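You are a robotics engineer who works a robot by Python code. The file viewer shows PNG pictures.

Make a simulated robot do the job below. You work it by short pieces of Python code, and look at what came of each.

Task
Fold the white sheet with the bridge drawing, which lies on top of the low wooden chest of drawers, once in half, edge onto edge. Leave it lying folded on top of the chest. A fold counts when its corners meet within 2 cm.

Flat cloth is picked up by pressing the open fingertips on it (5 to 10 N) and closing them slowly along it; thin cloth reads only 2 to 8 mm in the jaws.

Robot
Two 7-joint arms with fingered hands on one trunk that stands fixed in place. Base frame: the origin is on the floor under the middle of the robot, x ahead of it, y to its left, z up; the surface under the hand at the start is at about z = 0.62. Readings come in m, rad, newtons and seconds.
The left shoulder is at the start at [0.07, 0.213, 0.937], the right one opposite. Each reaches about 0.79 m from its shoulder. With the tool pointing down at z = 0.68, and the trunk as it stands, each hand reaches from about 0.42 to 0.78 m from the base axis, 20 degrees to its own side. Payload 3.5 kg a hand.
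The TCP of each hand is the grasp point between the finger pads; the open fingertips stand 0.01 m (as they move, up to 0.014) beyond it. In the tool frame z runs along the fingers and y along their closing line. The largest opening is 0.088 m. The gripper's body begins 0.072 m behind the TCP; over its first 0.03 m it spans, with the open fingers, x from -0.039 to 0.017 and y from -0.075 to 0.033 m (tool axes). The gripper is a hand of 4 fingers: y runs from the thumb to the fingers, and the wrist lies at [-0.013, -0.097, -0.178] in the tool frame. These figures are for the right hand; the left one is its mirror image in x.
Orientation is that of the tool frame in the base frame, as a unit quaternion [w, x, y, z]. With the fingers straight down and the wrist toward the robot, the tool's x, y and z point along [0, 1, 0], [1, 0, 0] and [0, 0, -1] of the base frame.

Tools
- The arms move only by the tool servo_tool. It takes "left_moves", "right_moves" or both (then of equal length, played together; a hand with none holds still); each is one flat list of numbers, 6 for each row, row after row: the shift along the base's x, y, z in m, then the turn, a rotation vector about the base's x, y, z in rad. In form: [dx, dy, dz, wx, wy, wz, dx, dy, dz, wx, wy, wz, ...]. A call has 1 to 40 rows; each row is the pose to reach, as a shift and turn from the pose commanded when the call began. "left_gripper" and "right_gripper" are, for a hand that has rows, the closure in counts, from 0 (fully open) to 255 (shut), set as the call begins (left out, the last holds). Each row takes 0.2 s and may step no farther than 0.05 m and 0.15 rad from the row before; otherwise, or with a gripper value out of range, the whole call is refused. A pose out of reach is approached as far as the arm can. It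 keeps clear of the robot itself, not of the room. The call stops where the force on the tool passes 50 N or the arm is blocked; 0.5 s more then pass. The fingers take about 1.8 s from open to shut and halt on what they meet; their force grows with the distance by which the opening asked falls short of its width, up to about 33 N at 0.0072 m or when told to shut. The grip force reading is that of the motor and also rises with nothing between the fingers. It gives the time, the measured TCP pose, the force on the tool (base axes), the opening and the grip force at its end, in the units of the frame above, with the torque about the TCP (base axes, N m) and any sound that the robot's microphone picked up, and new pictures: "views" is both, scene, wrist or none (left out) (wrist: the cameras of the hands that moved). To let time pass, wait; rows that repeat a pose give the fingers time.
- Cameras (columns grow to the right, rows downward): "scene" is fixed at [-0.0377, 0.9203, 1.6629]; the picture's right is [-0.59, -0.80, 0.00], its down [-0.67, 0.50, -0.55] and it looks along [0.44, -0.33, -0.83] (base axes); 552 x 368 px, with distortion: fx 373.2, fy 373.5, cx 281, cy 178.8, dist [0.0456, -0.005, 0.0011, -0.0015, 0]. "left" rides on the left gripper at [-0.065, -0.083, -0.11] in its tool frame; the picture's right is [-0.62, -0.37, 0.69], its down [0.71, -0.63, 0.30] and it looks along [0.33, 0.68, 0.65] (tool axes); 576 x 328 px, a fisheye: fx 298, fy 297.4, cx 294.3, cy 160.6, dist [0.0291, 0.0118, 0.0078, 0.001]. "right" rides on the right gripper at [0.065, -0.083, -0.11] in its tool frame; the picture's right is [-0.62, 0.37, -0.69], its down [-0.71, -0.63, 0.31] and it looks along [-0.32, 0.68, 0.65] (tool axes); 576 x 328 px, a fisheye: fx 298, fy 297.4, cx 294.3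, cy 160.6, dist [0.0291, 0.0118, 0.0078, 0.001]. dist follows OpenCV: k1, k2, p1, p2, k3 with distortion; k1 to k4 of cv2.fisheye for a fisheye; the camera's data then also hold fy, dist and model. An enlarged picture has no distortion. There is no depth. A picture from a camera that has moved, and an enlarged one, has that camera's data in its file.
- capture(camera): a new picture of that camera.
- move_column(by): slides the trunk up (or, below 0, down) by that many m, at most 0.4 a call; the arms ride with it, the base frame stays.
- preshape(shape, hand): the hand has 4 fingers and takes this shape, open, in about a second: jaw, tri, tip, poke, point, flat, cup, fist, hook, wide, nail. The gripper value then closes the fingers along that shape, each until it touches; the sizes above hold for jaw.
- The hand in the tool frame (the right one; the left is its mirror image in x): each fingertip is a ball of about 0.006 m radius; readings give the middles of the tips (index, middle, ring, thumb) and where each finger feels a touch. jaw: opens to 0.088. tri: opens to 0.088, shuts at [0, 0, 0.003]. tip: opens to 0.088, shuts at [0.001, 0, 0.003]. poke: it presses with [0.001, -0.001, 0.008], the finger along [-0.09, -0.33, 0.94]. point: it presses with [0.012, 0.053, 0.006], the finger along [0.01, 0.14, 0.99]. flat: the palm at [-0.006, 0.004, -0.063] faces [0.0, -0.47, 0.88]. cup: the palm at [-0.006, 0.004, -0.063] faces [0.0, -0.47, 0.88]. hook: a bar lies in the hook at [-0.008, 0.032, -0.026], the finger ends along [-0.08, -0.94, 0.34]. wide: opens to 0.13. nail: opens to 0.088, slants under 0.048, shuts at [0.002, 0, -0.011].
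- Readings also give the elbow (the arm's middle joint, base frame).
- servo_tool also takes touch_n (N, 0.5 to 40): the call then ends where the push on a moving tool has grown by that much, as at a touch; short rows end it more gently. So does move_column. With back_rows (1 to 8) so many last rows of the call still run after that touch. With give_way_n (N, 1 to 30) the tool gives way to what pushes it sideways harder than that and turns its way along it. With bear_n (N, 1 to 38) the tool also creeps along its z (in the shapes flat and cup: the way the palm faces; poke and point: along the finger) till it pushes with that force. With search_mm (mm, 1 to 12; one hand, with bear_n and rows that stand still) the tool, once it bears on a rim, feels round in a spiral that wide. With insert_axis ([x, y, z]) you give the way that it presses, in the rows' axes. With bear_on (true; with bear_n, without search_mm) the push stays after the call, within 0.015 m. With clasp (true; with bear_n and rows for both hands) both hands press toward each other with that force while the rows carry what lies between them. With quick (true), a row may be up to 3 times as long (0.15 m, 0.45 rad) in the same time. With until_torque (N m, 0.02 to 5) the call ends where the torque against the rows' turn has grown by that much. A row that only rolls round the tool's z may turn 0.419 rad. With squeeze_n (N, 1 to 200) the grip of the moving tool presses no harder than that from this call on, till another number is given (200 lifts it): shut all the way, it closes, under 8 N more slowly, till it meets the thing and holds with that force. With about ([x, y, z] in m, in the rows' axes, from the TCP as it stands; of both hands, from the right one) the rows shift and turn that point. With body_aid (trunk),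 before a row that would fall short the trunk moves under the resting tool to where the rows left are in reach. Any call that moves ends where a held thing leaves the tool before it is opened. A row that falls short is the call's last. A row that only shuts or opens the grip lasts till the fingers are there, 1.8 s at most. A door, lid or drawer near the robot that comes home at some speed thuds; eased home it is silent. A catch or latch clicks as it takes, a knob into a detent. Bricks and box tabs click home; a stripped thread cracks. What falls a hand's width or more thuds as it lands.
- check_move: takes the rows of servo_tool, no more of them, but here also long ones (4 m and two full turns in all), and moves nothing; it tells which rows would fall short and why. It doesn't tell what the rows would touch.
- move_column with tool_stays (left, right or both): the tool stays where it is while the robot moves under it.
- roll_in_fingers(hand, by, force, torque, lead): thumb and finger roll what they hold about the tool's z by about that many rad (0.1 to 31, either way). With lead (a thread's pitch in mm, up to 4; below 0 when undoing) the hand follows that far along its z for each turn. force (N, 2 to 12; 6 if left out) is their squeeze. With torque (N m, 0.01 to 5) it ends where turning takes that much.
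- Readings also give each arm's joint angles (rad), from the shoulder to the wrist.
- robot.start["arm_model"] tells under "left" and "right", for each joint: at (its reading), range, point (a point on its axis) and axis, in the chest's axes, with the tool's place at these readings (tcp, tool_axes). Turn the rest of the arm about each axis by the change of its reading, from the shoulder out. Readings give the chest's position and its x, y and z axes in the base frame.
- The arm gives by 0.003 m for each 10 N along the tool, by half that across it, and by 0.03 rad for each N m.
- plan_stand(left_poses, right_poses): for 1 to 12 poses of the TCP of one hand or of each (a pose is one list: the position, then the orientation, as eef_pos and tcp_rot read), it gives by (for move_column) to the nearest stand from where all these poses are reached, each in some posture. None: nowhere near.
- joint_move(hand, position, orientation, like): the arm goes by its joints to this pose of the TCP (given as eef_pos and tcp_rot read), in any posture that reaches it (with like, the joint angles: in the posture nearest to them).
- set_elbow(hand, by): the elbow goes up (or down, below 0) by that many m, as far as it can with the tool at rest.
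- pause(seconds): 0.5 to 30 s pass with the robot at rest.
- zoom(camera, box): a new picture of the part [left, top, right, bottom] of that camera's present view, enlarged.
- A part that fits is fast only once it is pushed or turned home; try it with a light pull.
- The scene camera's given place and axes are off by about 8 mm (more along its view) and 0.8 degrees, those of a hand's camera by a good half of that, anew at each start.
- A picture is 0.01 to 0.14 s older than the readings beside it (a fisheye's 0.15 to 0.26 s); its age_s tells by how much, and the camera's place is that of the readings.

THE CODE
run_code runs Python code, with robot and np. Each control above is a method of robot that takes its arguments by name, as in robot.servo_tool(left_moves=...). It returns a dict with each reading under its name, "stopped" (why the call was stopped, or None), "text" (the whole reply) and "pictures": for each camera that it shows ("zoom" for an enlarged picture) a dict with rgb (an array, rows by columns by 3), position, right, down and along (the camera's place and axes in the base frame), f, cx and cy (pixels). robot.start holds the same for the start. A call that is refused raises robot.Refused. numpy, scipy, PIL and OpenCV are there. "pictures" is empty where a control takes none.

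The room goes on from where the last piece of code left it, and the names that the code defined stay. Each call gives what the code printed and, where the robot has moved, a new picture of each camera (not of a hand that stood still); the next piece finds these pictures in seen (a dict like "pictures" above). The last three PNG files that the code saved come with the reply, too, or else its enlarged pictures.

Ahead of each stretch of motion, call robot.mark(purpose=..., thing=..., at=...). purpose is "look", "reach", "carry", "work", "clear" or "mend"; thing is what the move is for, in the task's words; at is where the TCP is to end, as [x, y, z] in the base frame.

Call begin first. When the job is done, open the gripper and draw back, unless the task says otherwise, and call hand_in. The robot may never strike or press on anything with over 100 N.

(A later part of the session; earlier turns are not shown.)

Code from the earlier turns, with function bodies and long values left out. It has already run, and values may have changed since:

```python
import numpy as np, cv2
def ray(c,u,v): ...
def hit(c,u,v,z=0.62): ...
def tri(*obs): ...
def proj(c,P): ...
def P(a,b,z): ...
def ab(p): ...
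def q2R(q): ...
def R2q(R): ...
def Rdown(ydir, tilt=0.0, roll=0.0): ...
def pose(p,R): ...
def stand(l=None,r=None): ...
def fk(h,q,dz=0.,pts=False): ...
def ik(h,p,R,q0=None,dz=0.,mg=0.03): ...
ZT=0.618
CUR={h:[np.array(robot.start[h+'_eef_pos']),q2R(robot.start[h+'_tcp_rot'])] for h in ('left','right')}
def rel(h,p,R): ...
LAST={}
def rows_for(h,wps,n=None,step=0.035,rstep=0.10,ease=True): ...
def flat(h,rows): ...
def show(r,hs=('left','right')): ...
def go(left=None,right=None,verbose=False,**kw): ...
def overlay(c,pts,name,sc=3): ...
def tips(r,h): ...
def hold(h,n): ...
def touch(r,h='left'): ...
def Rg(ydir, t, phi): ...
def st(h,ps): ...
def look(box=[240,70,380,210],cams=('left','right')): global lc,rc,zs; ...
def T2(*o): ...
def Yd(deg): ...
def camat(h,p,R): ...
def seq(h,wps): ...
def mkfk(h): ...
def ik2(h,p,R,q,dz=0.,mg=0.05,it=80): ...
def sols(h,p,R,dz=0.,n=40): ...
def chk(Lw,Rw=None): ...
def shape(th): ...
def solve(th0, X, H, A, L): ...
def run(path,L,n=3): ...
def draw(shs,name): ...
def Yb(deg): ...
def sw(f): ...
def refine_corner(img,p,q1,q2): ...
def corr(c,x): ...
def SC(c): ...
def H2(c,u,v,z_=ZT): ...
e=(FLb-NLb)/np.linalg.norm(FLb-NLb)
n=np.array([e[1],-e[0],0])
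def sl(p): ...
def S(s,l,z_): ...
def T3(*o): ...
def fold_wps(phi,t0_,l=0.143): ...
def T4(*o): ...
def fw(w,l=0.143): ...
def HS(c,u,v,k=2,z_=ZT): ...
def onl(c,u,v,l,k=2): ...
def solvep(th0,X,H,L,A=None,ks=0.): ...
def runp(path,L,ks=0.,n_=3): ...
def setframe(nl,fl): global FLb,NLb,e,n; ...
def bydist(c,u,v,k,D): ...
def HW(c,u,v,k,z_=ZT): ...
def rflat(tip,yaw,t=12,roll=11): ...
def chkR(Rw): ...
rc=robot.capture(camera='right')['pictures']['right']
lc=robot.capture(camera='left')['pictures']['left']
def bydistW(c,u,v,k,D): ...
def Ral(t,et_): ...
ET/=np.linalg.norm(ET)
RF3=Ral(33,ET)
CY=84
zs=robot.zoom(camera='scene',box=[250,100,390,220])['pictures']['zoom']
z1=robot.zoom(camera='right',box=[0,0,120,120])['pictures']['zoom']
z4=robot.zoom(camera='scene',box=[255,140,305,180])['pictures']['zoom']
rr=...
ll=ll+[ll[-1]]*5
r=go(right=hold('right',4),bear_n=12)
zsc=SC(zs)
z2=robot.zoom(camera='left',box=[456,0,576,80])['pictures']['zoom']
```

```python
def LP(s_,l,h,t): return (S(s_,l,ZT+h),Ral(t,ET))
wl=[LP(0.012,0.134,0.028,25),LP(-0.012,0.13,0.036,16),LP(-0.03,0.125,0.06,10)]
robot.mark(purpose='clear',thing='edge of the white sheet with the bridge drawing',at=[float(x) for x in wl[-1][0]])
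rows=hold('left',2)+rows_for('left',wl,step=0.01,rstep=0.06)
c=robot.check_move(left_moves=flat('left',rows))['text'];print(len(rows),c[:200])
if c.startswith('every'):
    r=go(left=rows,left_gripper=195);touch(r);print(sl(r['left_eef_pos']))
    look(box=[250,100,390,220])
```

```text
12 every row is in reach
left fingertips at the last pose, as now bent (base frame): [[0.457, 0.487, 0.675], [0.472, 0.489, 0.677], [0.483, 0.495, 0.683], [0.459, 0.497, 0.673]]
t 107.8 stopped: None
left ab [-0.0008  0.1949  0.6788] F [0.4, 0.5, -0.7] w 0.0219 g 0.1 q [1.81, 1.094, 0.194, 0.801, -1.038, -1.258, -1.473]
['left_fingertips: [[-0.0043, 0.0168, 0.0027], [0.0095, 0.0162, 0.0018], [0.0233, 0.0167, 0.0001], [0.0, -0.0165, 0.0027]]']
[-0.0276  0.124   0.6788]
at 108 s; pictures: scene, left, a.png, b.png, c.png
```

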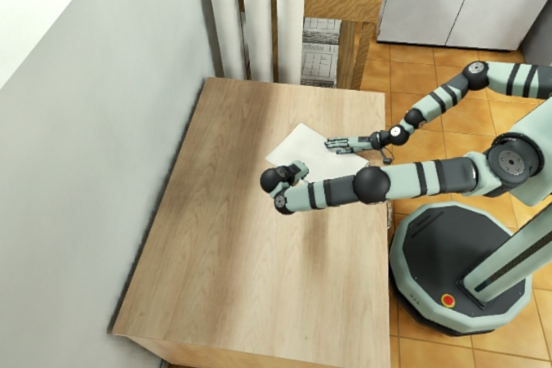

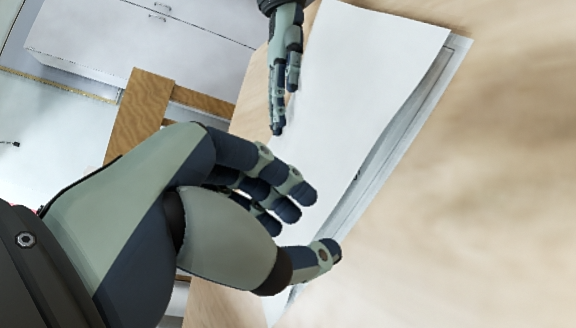

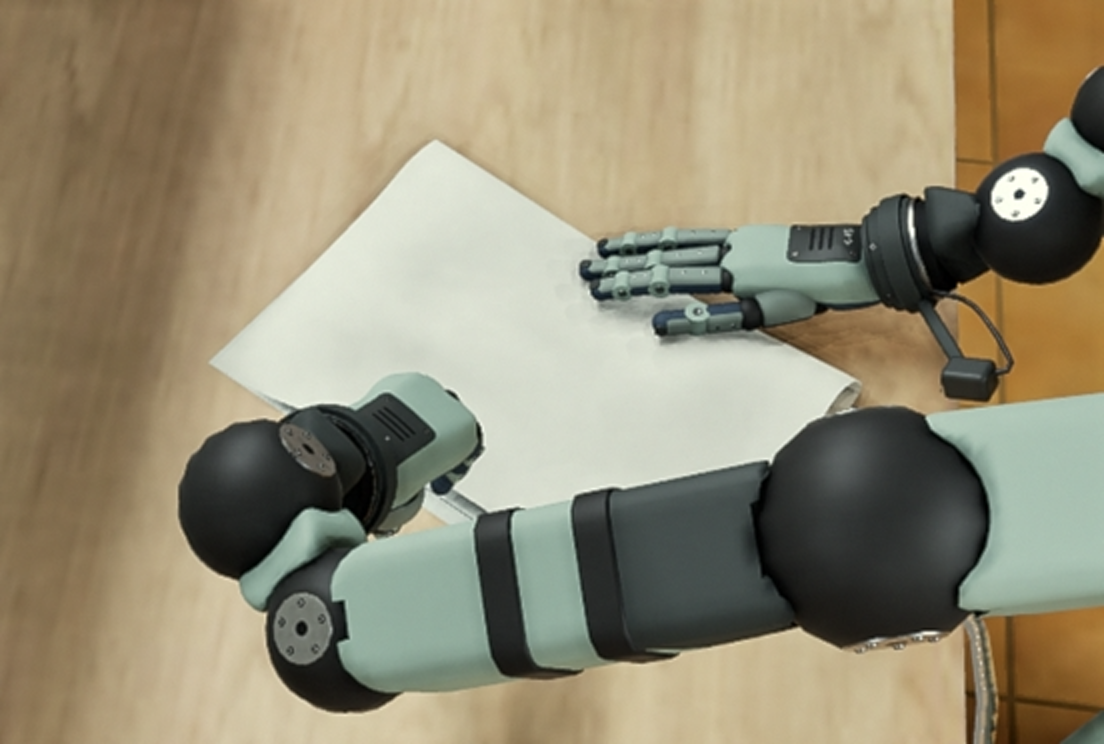

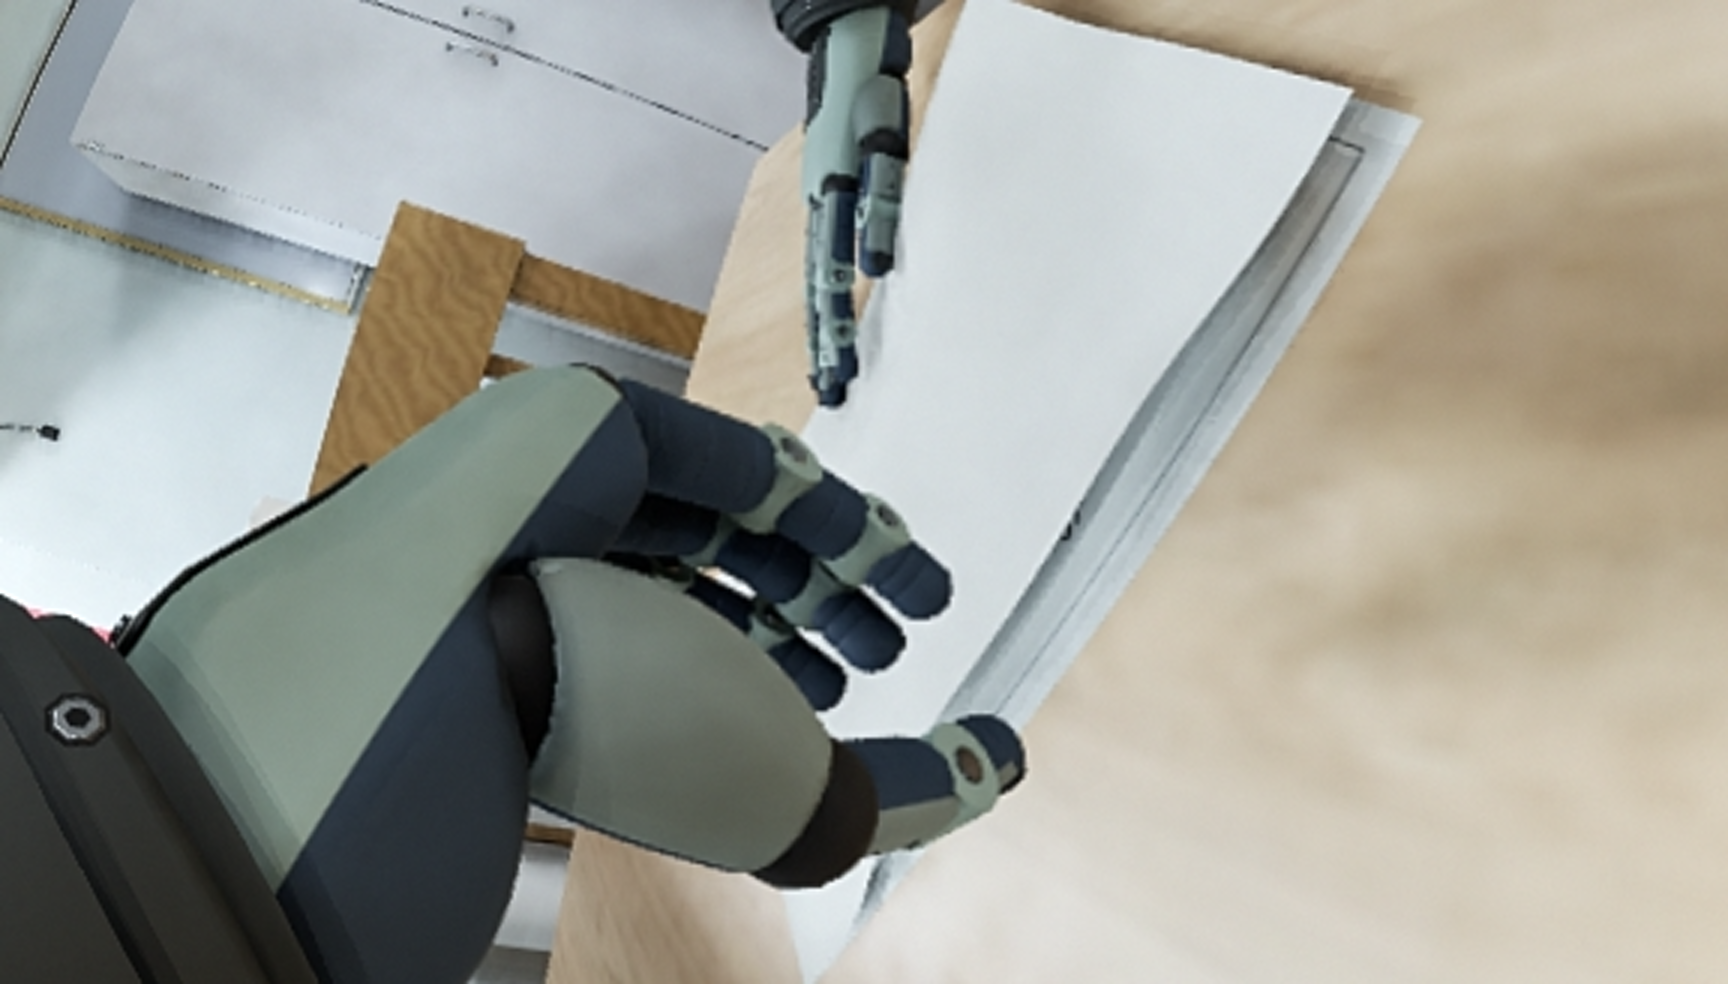

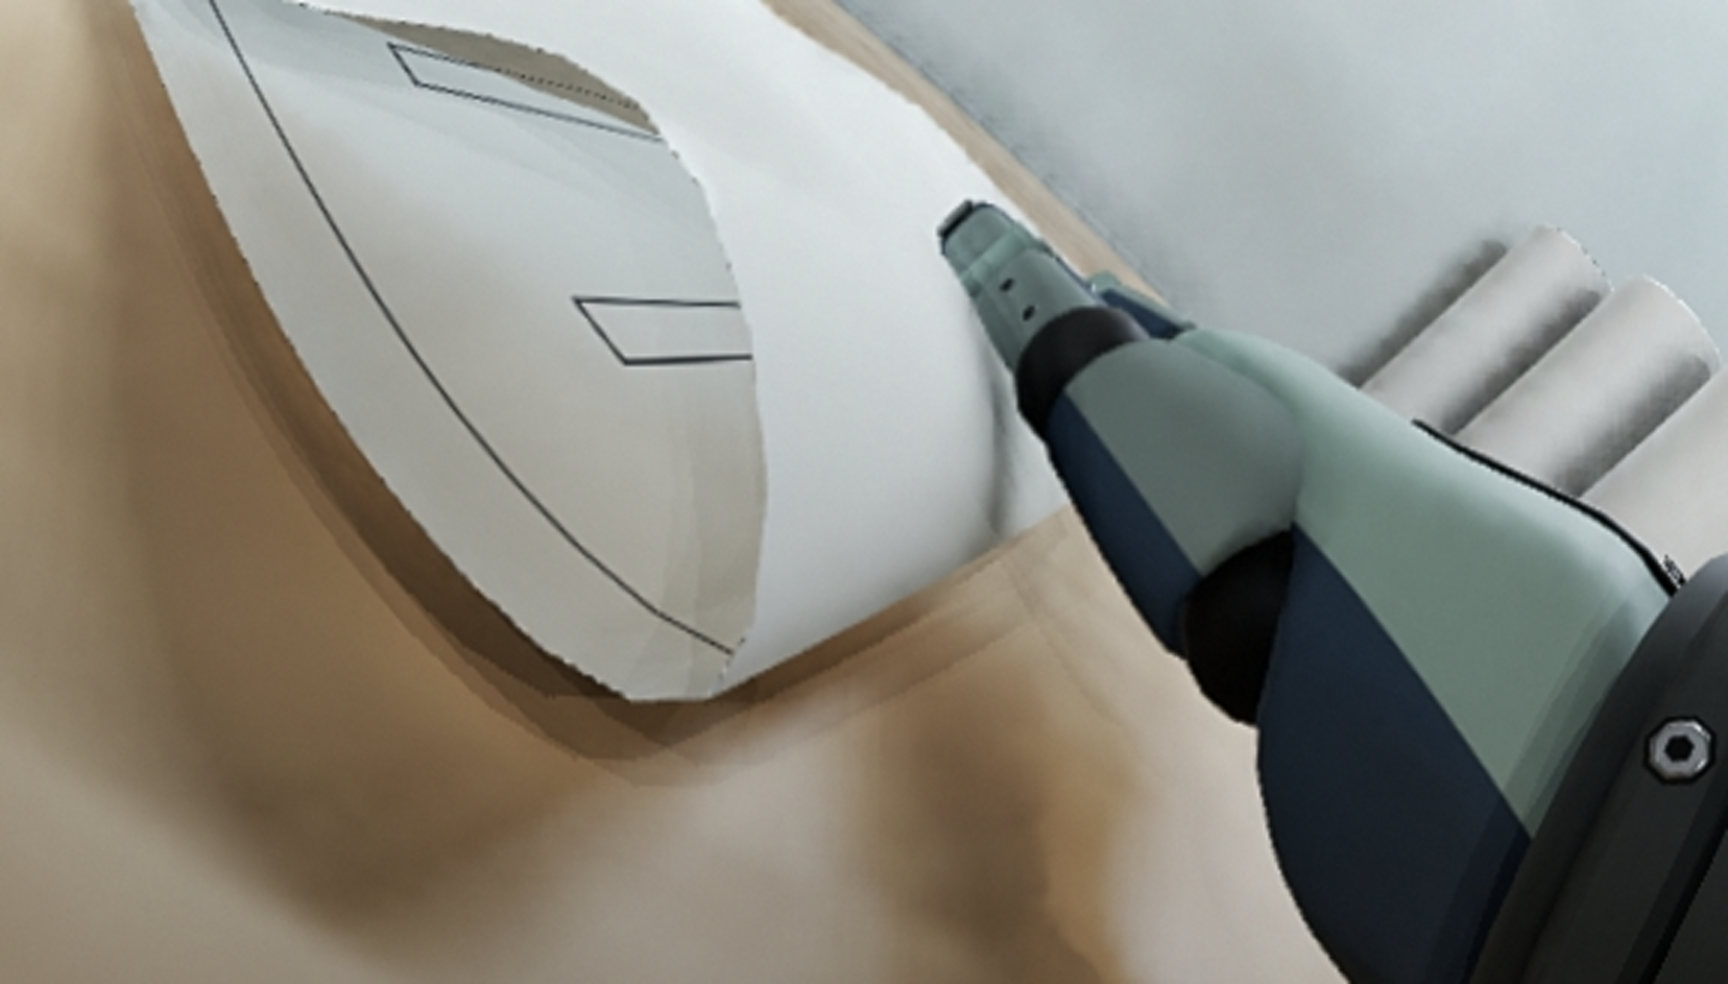

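```python
zsc=SC(zs)
print('near corners',HS(lc,1420,121,3),[HS(lc,1352,92,3,z_).round(3) for z_ in (0.62,0.627,0.634)])
RC=Rdown(n,-3,-2)
wl=[(S(0.06,0.19,ZT+0.075),Rdown(n,4,3)),(S(0.15,0.25,ZT+0.07),RC),(S(0.168,0.258,ZT+0.04),RC)]
rows=rows_for('left',wl,step=0.03)
dn=[(S(0.169+0.001*i,0.258,z_),RC) for i,z_ in enumerate((0.651,0.645,0.64,0.636,0.633,0.63,0.627,0.624))]
c=robot.check_move(left_moves=flat('left',rows+dn))['text'];print(len(rows),c[:200])
if c.startswith('every'):
    robot.mark(purpose='work',thing='fold of the white sheet with the bridge drawing: press its far end',at=[float(x) for x in S(0.175,0.258,0.629)])
    r=go(left=rows)
    r=go(left=dn,touch_n=4);touch(r)
    r=go(left=hold('left',3),bear_n=10,bear_on=True);touch(r);print([sl(t).round(3) for t in tips(r,'left')]);show(r,['right'])
    look(box=[250,100,390,220])
```

```text
near corners [ 0.0052 -0.003   0.618 ] [array([ 0.026, -0.004,  0.62 ]), array([ 0.018, -0.001,  0.627]), array([0.01 , 0.001, 0.634])]
11 left hand would fall short: row 10, 11, 12, 13, 14, 15, 16, 17, 18, 19 (row 10: the arm is stretched; short by 0.018 m and 0.0 rad; no clear posture reaches the last pose from here; it does with the t
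at 108 s; pictures: scene
```

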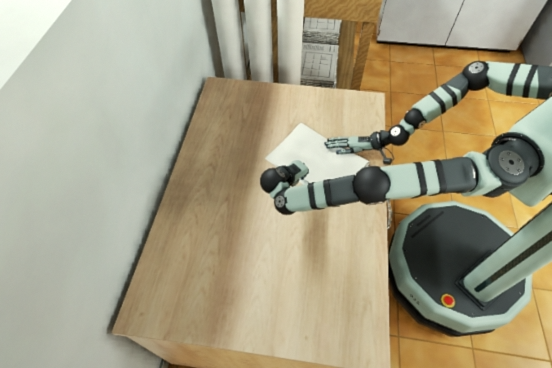

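```python
def lpress(s_,l,z_,yaw,t=0,roll=0): return (S(s_,l,z_),Rdown(Yd(yaw),t,roll))
for yaw in (-20,-5,10,25,45):
    wl=[lpress(0.07,0.19,ZT+0.075,(yaw-34)/2,4,3),lpress(0.17,0.25,ZT+0.07,yaw),lpress(0.185,0.255,0.626,yaw)]
    print(yaw,robot.check_move(left_moves=seq('left',wl))['text'].split('\nleft finger')[0][:200])
```

```text
-20 every row is in reach
-5 every row is in reach
10 every row is in reach
25 every row is in reach
45 every row is in reach
at 108 s; pictures: scene
```

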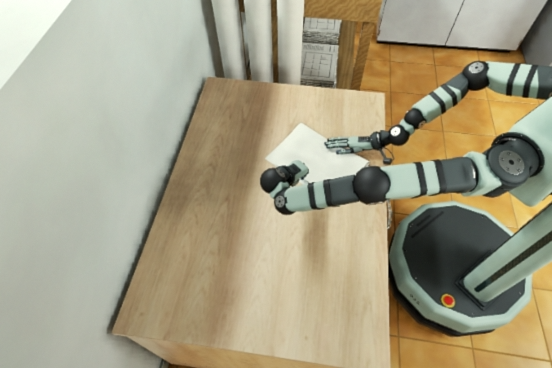

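```python
LY=15
wl=[lpress(0.06,0.18,ZT+0.078,-12,4,3),lpress(0.155,0.24,ZT+0.072,LY-3,-1),lpress(0.177,0.25,ZT+0.04,LY,-2)]
rows=rows_for('left',wl,step=0.03)
dn=[lpress(0.178+0.001*i,0.25,z_,LY,-2) for i,z_ in enumerate((0.651,0.645,0.64,0.636,0.633,0.63,0.627,0.624))]
c=robot.check_move(left_moves=flat('left',rows+dn))['text'];print(len(rows),c[:100])
if c.startswith('every'):
    robot.mark(purpose='work',thing='fold of the white sheet with the bridge drawing: press its far end',at=[float(x) for x in S(0.184,0.25,0.629)])
    r=go(left=rows)
    r=go(left=dn,touch_n=4);touch(r)
    r=go(left=hold('left',3),bear_n=10,bear_on=True);touch(r);print([sl(t).round(3) for t in tips(r,'left')]);show(r,['right'])
    look(box=[250,100,390,220])
```

```text
13 every row is in reach
left fingertips at the last pose, as now bent (base frame): [[0.64, 0.293, 0.6
t 111.0 stopped: None
left ab [0.2387 0.1846 0.6578] F [-0.2, 0.3, 0.0] w 0.0219 g 0.0 q [1.998, 0.351, -0.147, 1.197, -0.476, -0.318, -0.634]
t 113.3 stopped: stopped in row 8 (left hand): the force on the tool changed by as much as was asked; the commanded pose now lies on the row's line, as far along as the tool got
left ab [0.2462 0.18   0.6309] F [-1.3, -0.5, 3.9] w 0.0204 g 0.1 q [1.922, 0.342, -0.12, 1.159, -0.473, -0.279, -0.632]
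['left_fingertips: [[-0.0047, 0.0148, 0.0026], [0.0095, 0.0162, 0.0018], [0.0233, 0.0167, 0.0001], [0.0, -0.0165, 0.0027]]']
t 114.6 stopped: None
left ab [0.2477 0.1799 0.6306] F [-1.8, -0.8, 10.8] w 0.0209 g 0.1 q [1.916, 0.344, -0.119, 1.155, -0.476, -0.272, -0.634]
['left_fingertips: [[-0.0047, 0.0148, 0.0026], [0.0095, 0.0162, 0.0018], [0.0233, 0.0167, 0.0001], [0.0, -0.0165, 0.0027]]']
[array([0.201, 0.257, 0.628]), array([0.191, 0.268, 0.628]), array([0.181, 0.277, 0.63 ]), array([0.176, 0.237, 0.628])]
t 114.6 stopped: None
right ab [0.1776 0.0397 0.5847] F [0.5, -0.3, 3.9] w 0.0804 g 0.0 q [1.314, -0.185, 1.115, 1.25, 0.12, 0.618, -1.101]
at 115 s; pictures: scene, left, a.png, b.png, c.png
```

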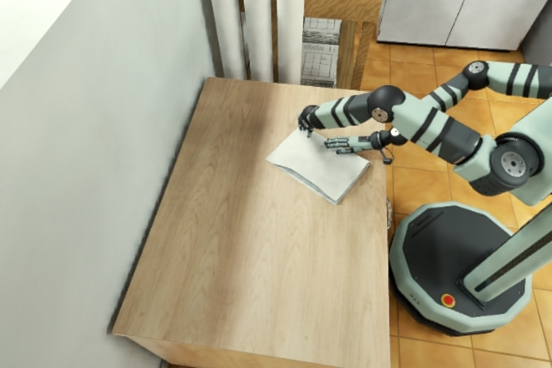

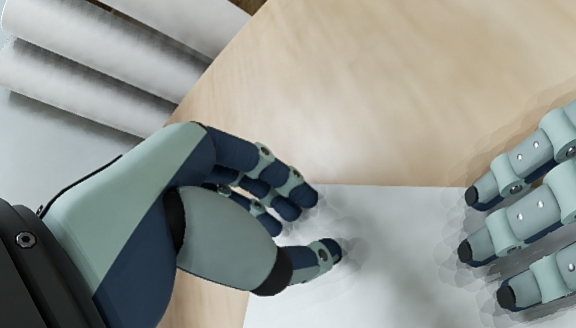

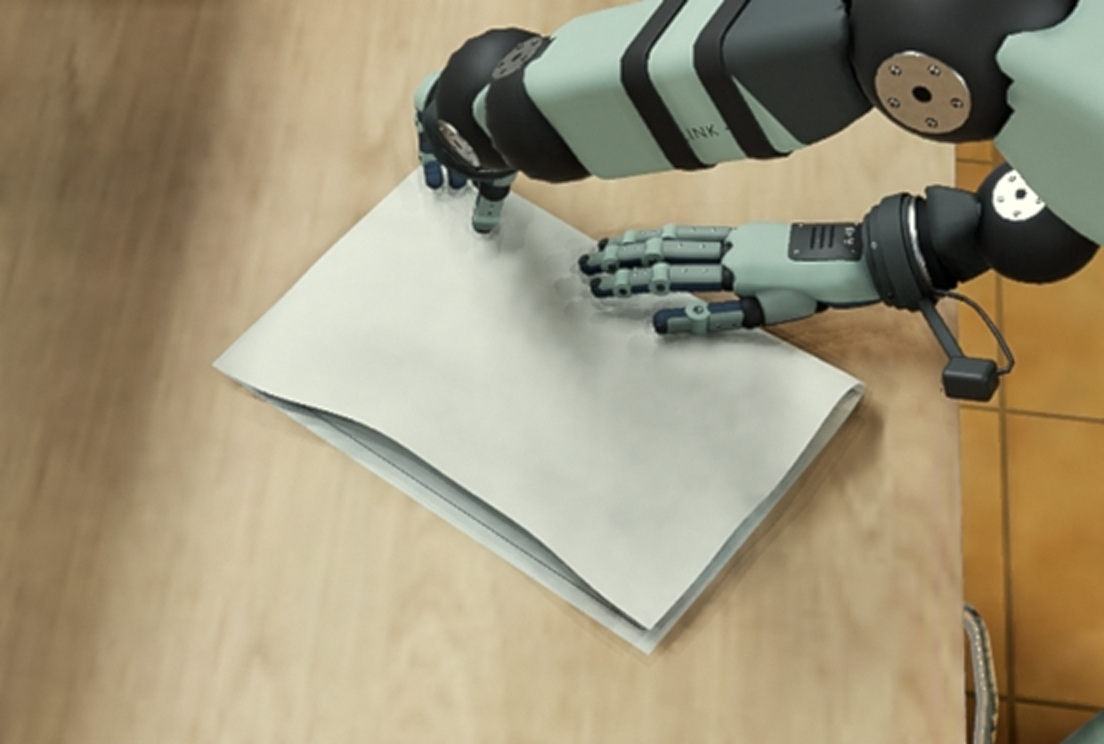

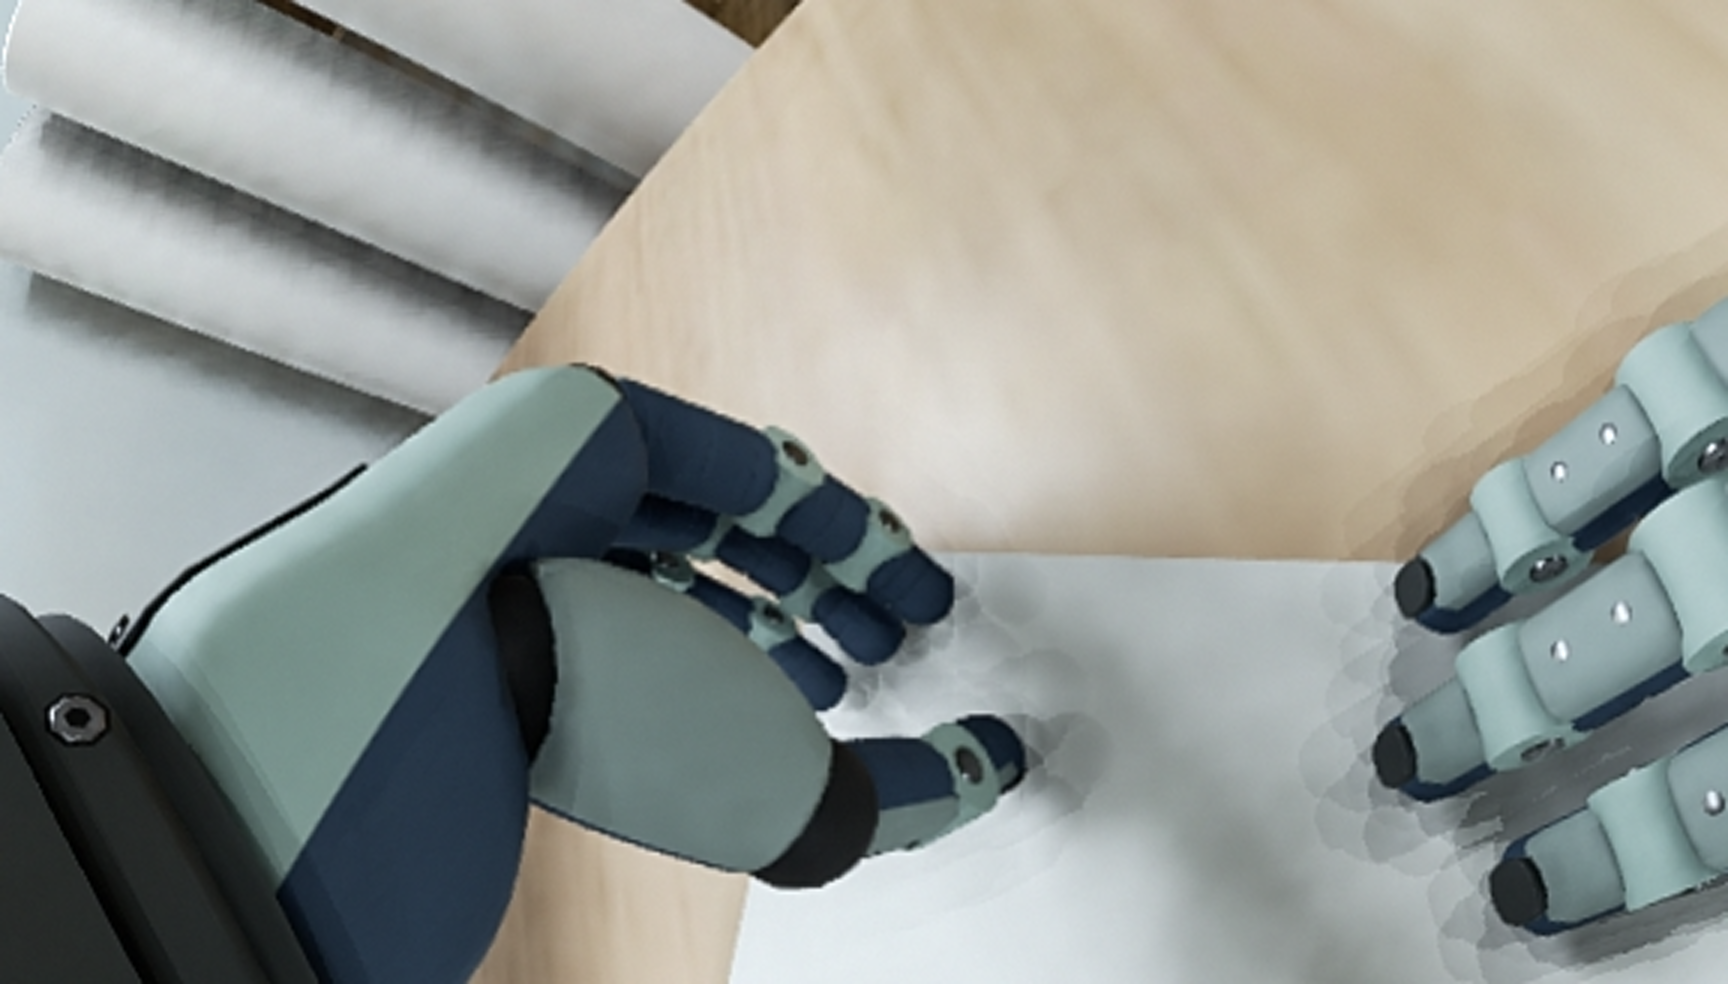

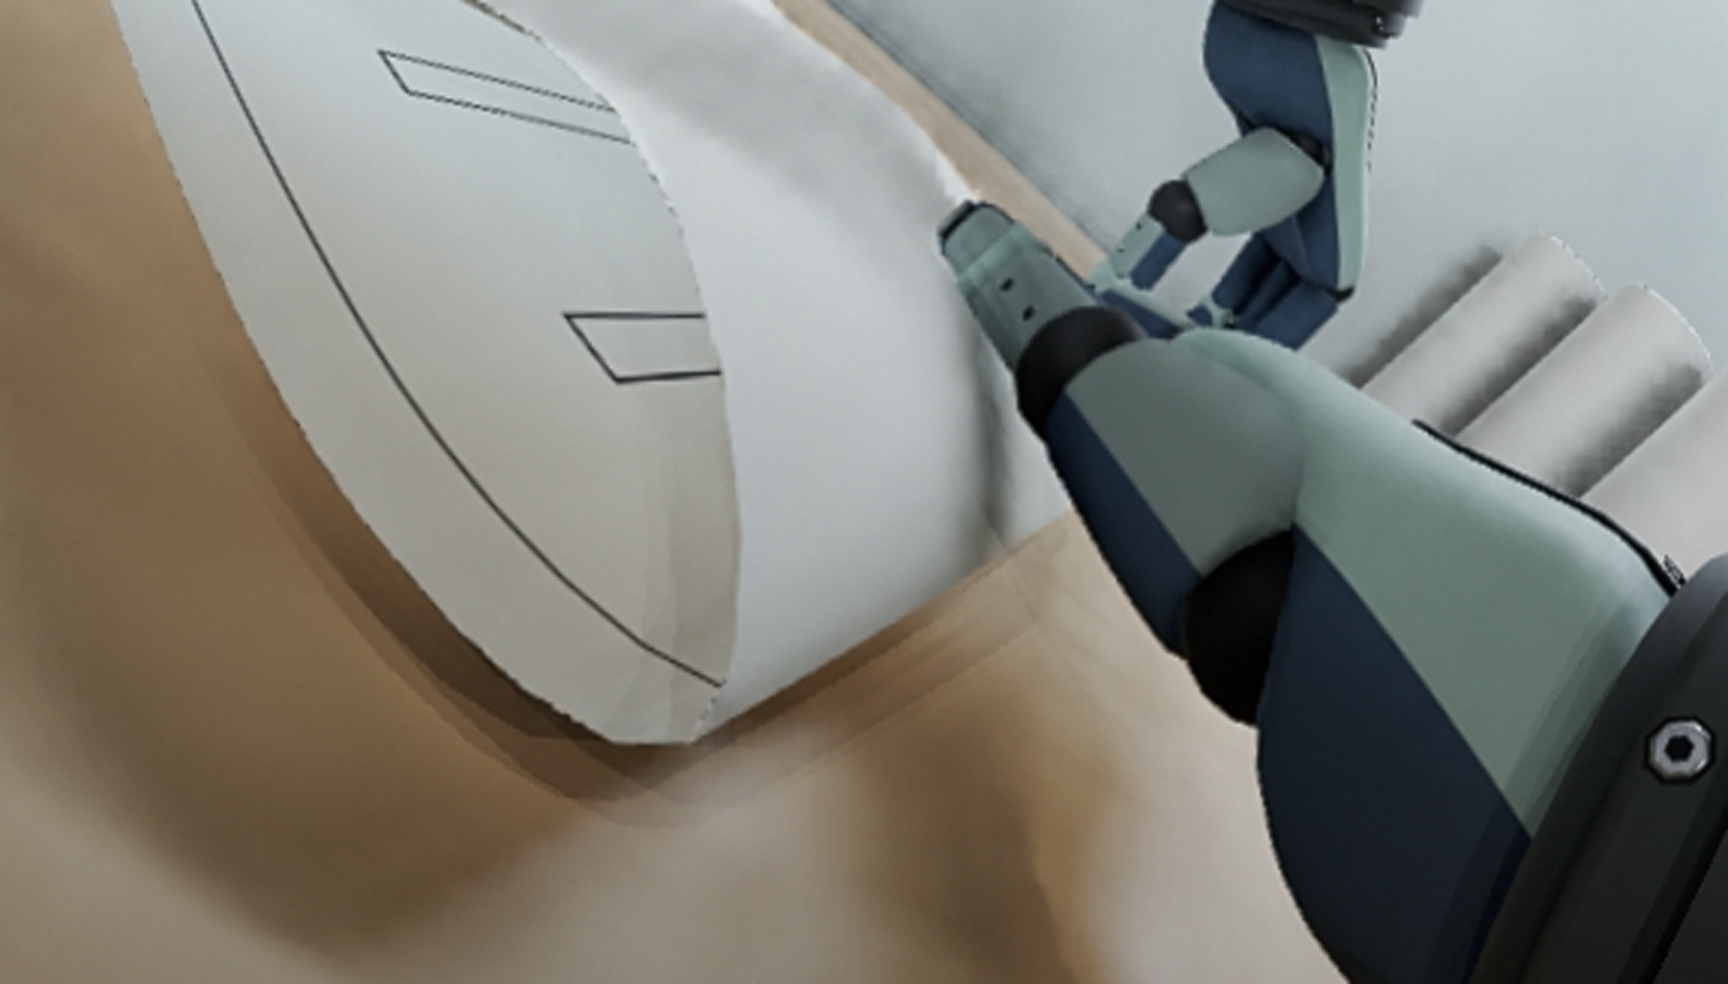

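```python
CUR['right'][0]=np.array(LAST['right_eef_pos']);p,R=CUR['right']
rows=[(p+e*(-0.15*f)+n*(0.002*f),R) for f in (0.02,0.07,0.14,0.22,0.30,0.38,0.46,0.54,0.62,0.70,0.78,0.86,0.93,0.98,1.0,1.0)]
c=robot.check_move(right_moves=flat('right',rows))['text'];print(c[:200])
if c.startswith('every'):
    robot.mark(purpose='work',thing='fold of the white sheet with the bridge drawing: crease it to its near end',at=[float(x) for x in rows[-1][0]])
    r=go(right=rows,bear_n=6);print([sl(t).round(3) for t in tips(r,'right')]);show(r,['left'])
    look(box=[250,100,390,220])
```

```text
every row is in reach
right fingertips at the last pose, as now bent (base frame): [[0.385, 0.262, 0.632], [0.404, 0.254, 0.628], [0.409, 0.235, 0.623], [0.341, 0.255, 0.642]]
t 118.9 stopped: None
right ab [ 0.0943 -0.0882  0.5824] F [-0.4, -0.4, 1.0] w 0.0804 g 0.1 q [1.326, -0.148, 0.993, 1.794, 0.054, 1.117, -1.026]
[array([0.175, 0.001, 0.632]), array([0.187, 0.017, 0.628]), array([0.208, 0.019, 0.625]), array([ 0.174, -0.044,  0.642])]
t 118.9 stopped: None
left ab [0.2459 0.1821 0.6306] F [-1.2, -1.3, 9.4] w 0.0217 g 0.1 q [1.918, 0.346, -0.119, 1.155, -0.478, -0.274, -0.635]
at 119 s; pictures: scene, right, a.png, b.png, c.png
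```

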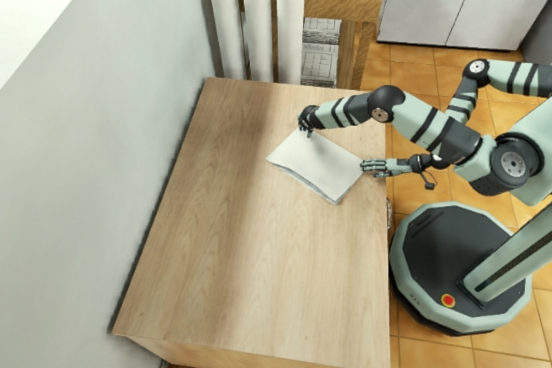

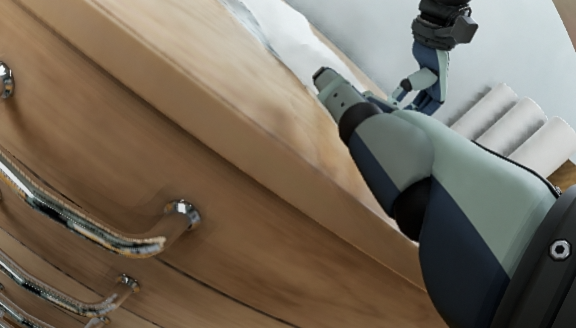

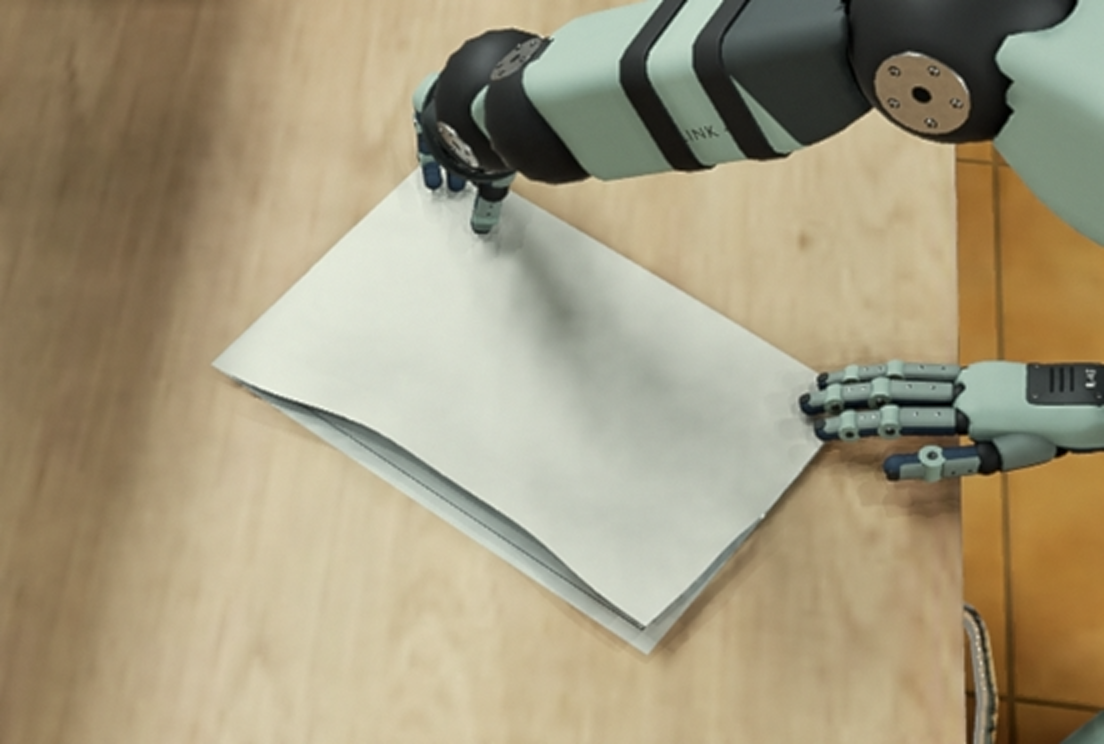

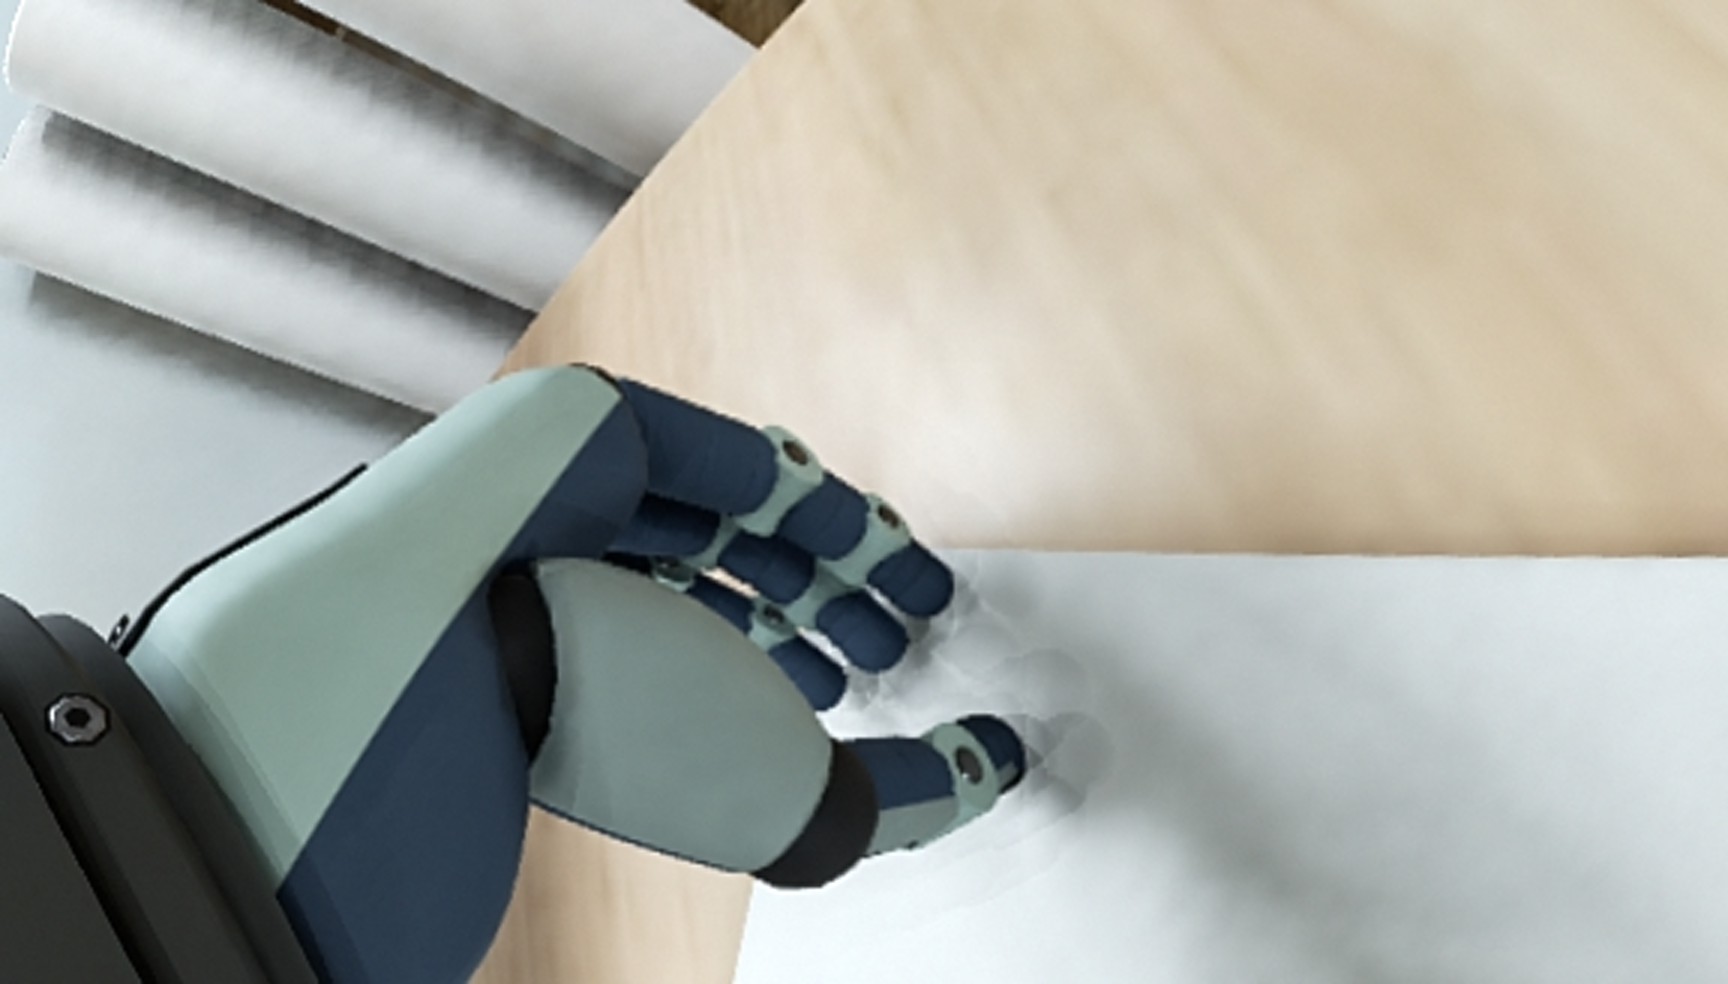

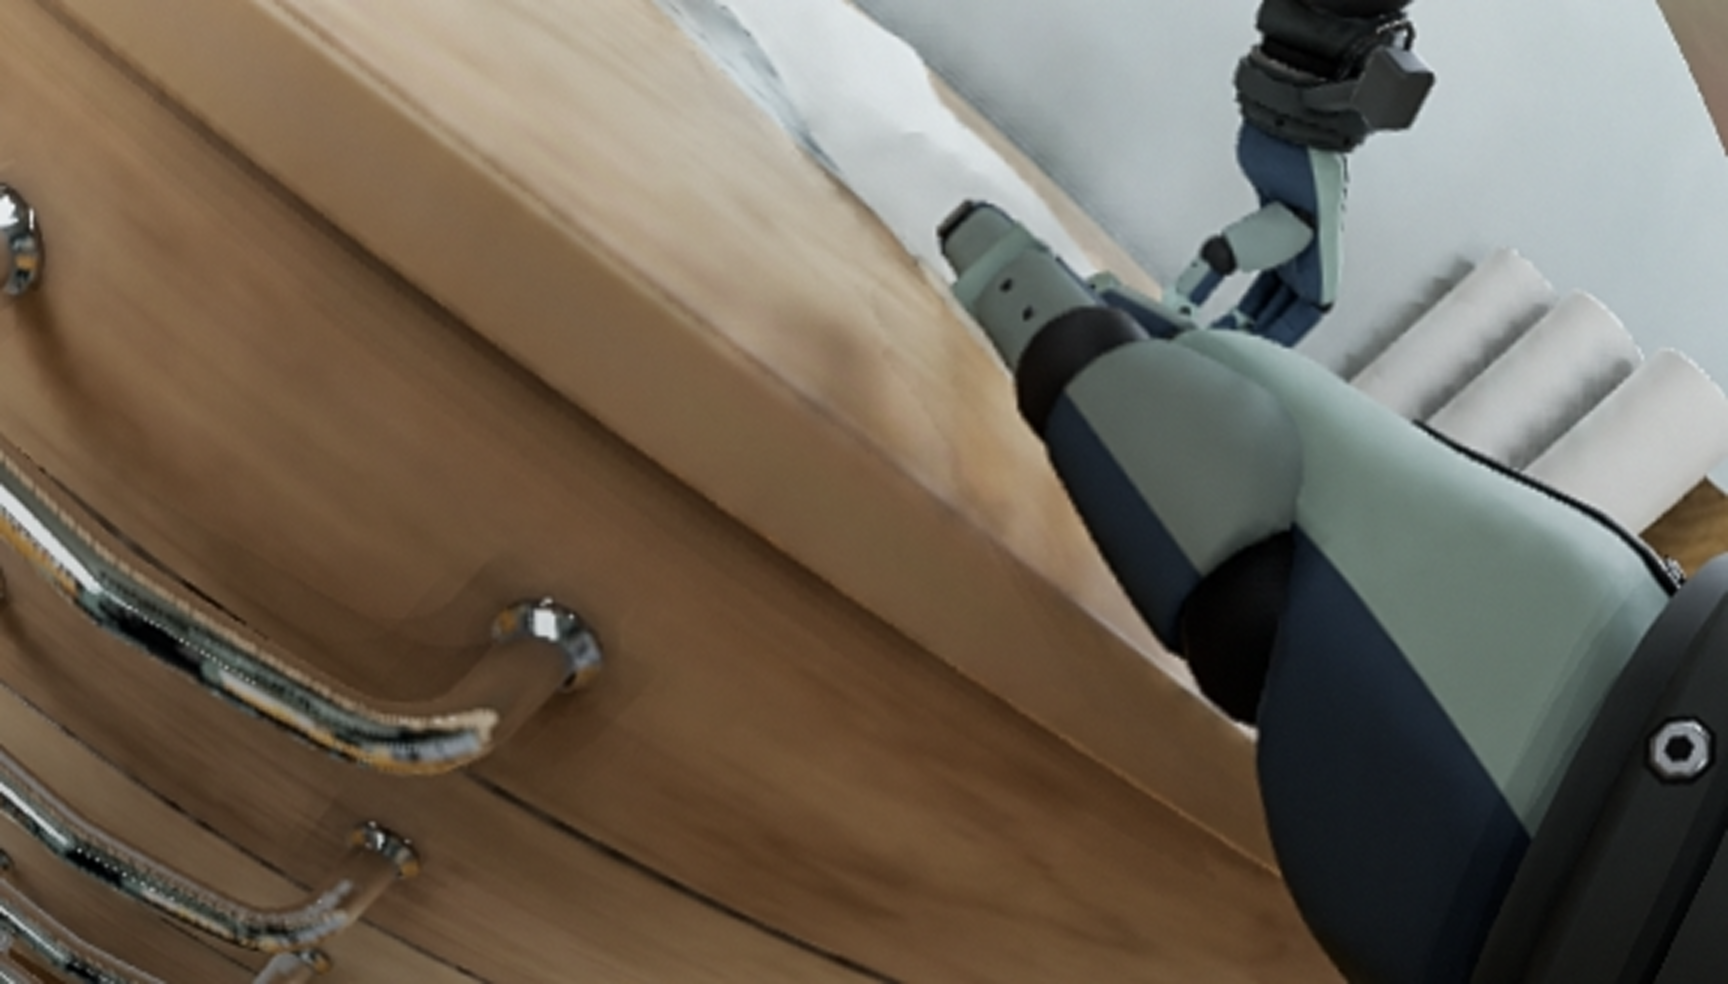

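```python
z4=robot.zoom(camera='scene',box=[315,170,365,215])['pictures']['zoom'];overlay(z4,[],'a.png',2)
z5=robot.zoom(camera='scene',box=[255,140,305,185])['pictures']['zoom'];overlay(z5,[],'b.png',2)
z1=robot.zoom(camera='right',box=[180,0,330,100])['pictures']['zoom'];overlay(z1,[],'c.png',2)
```

```text
at 119 s; pictures: a.png, b.png, c.png
```

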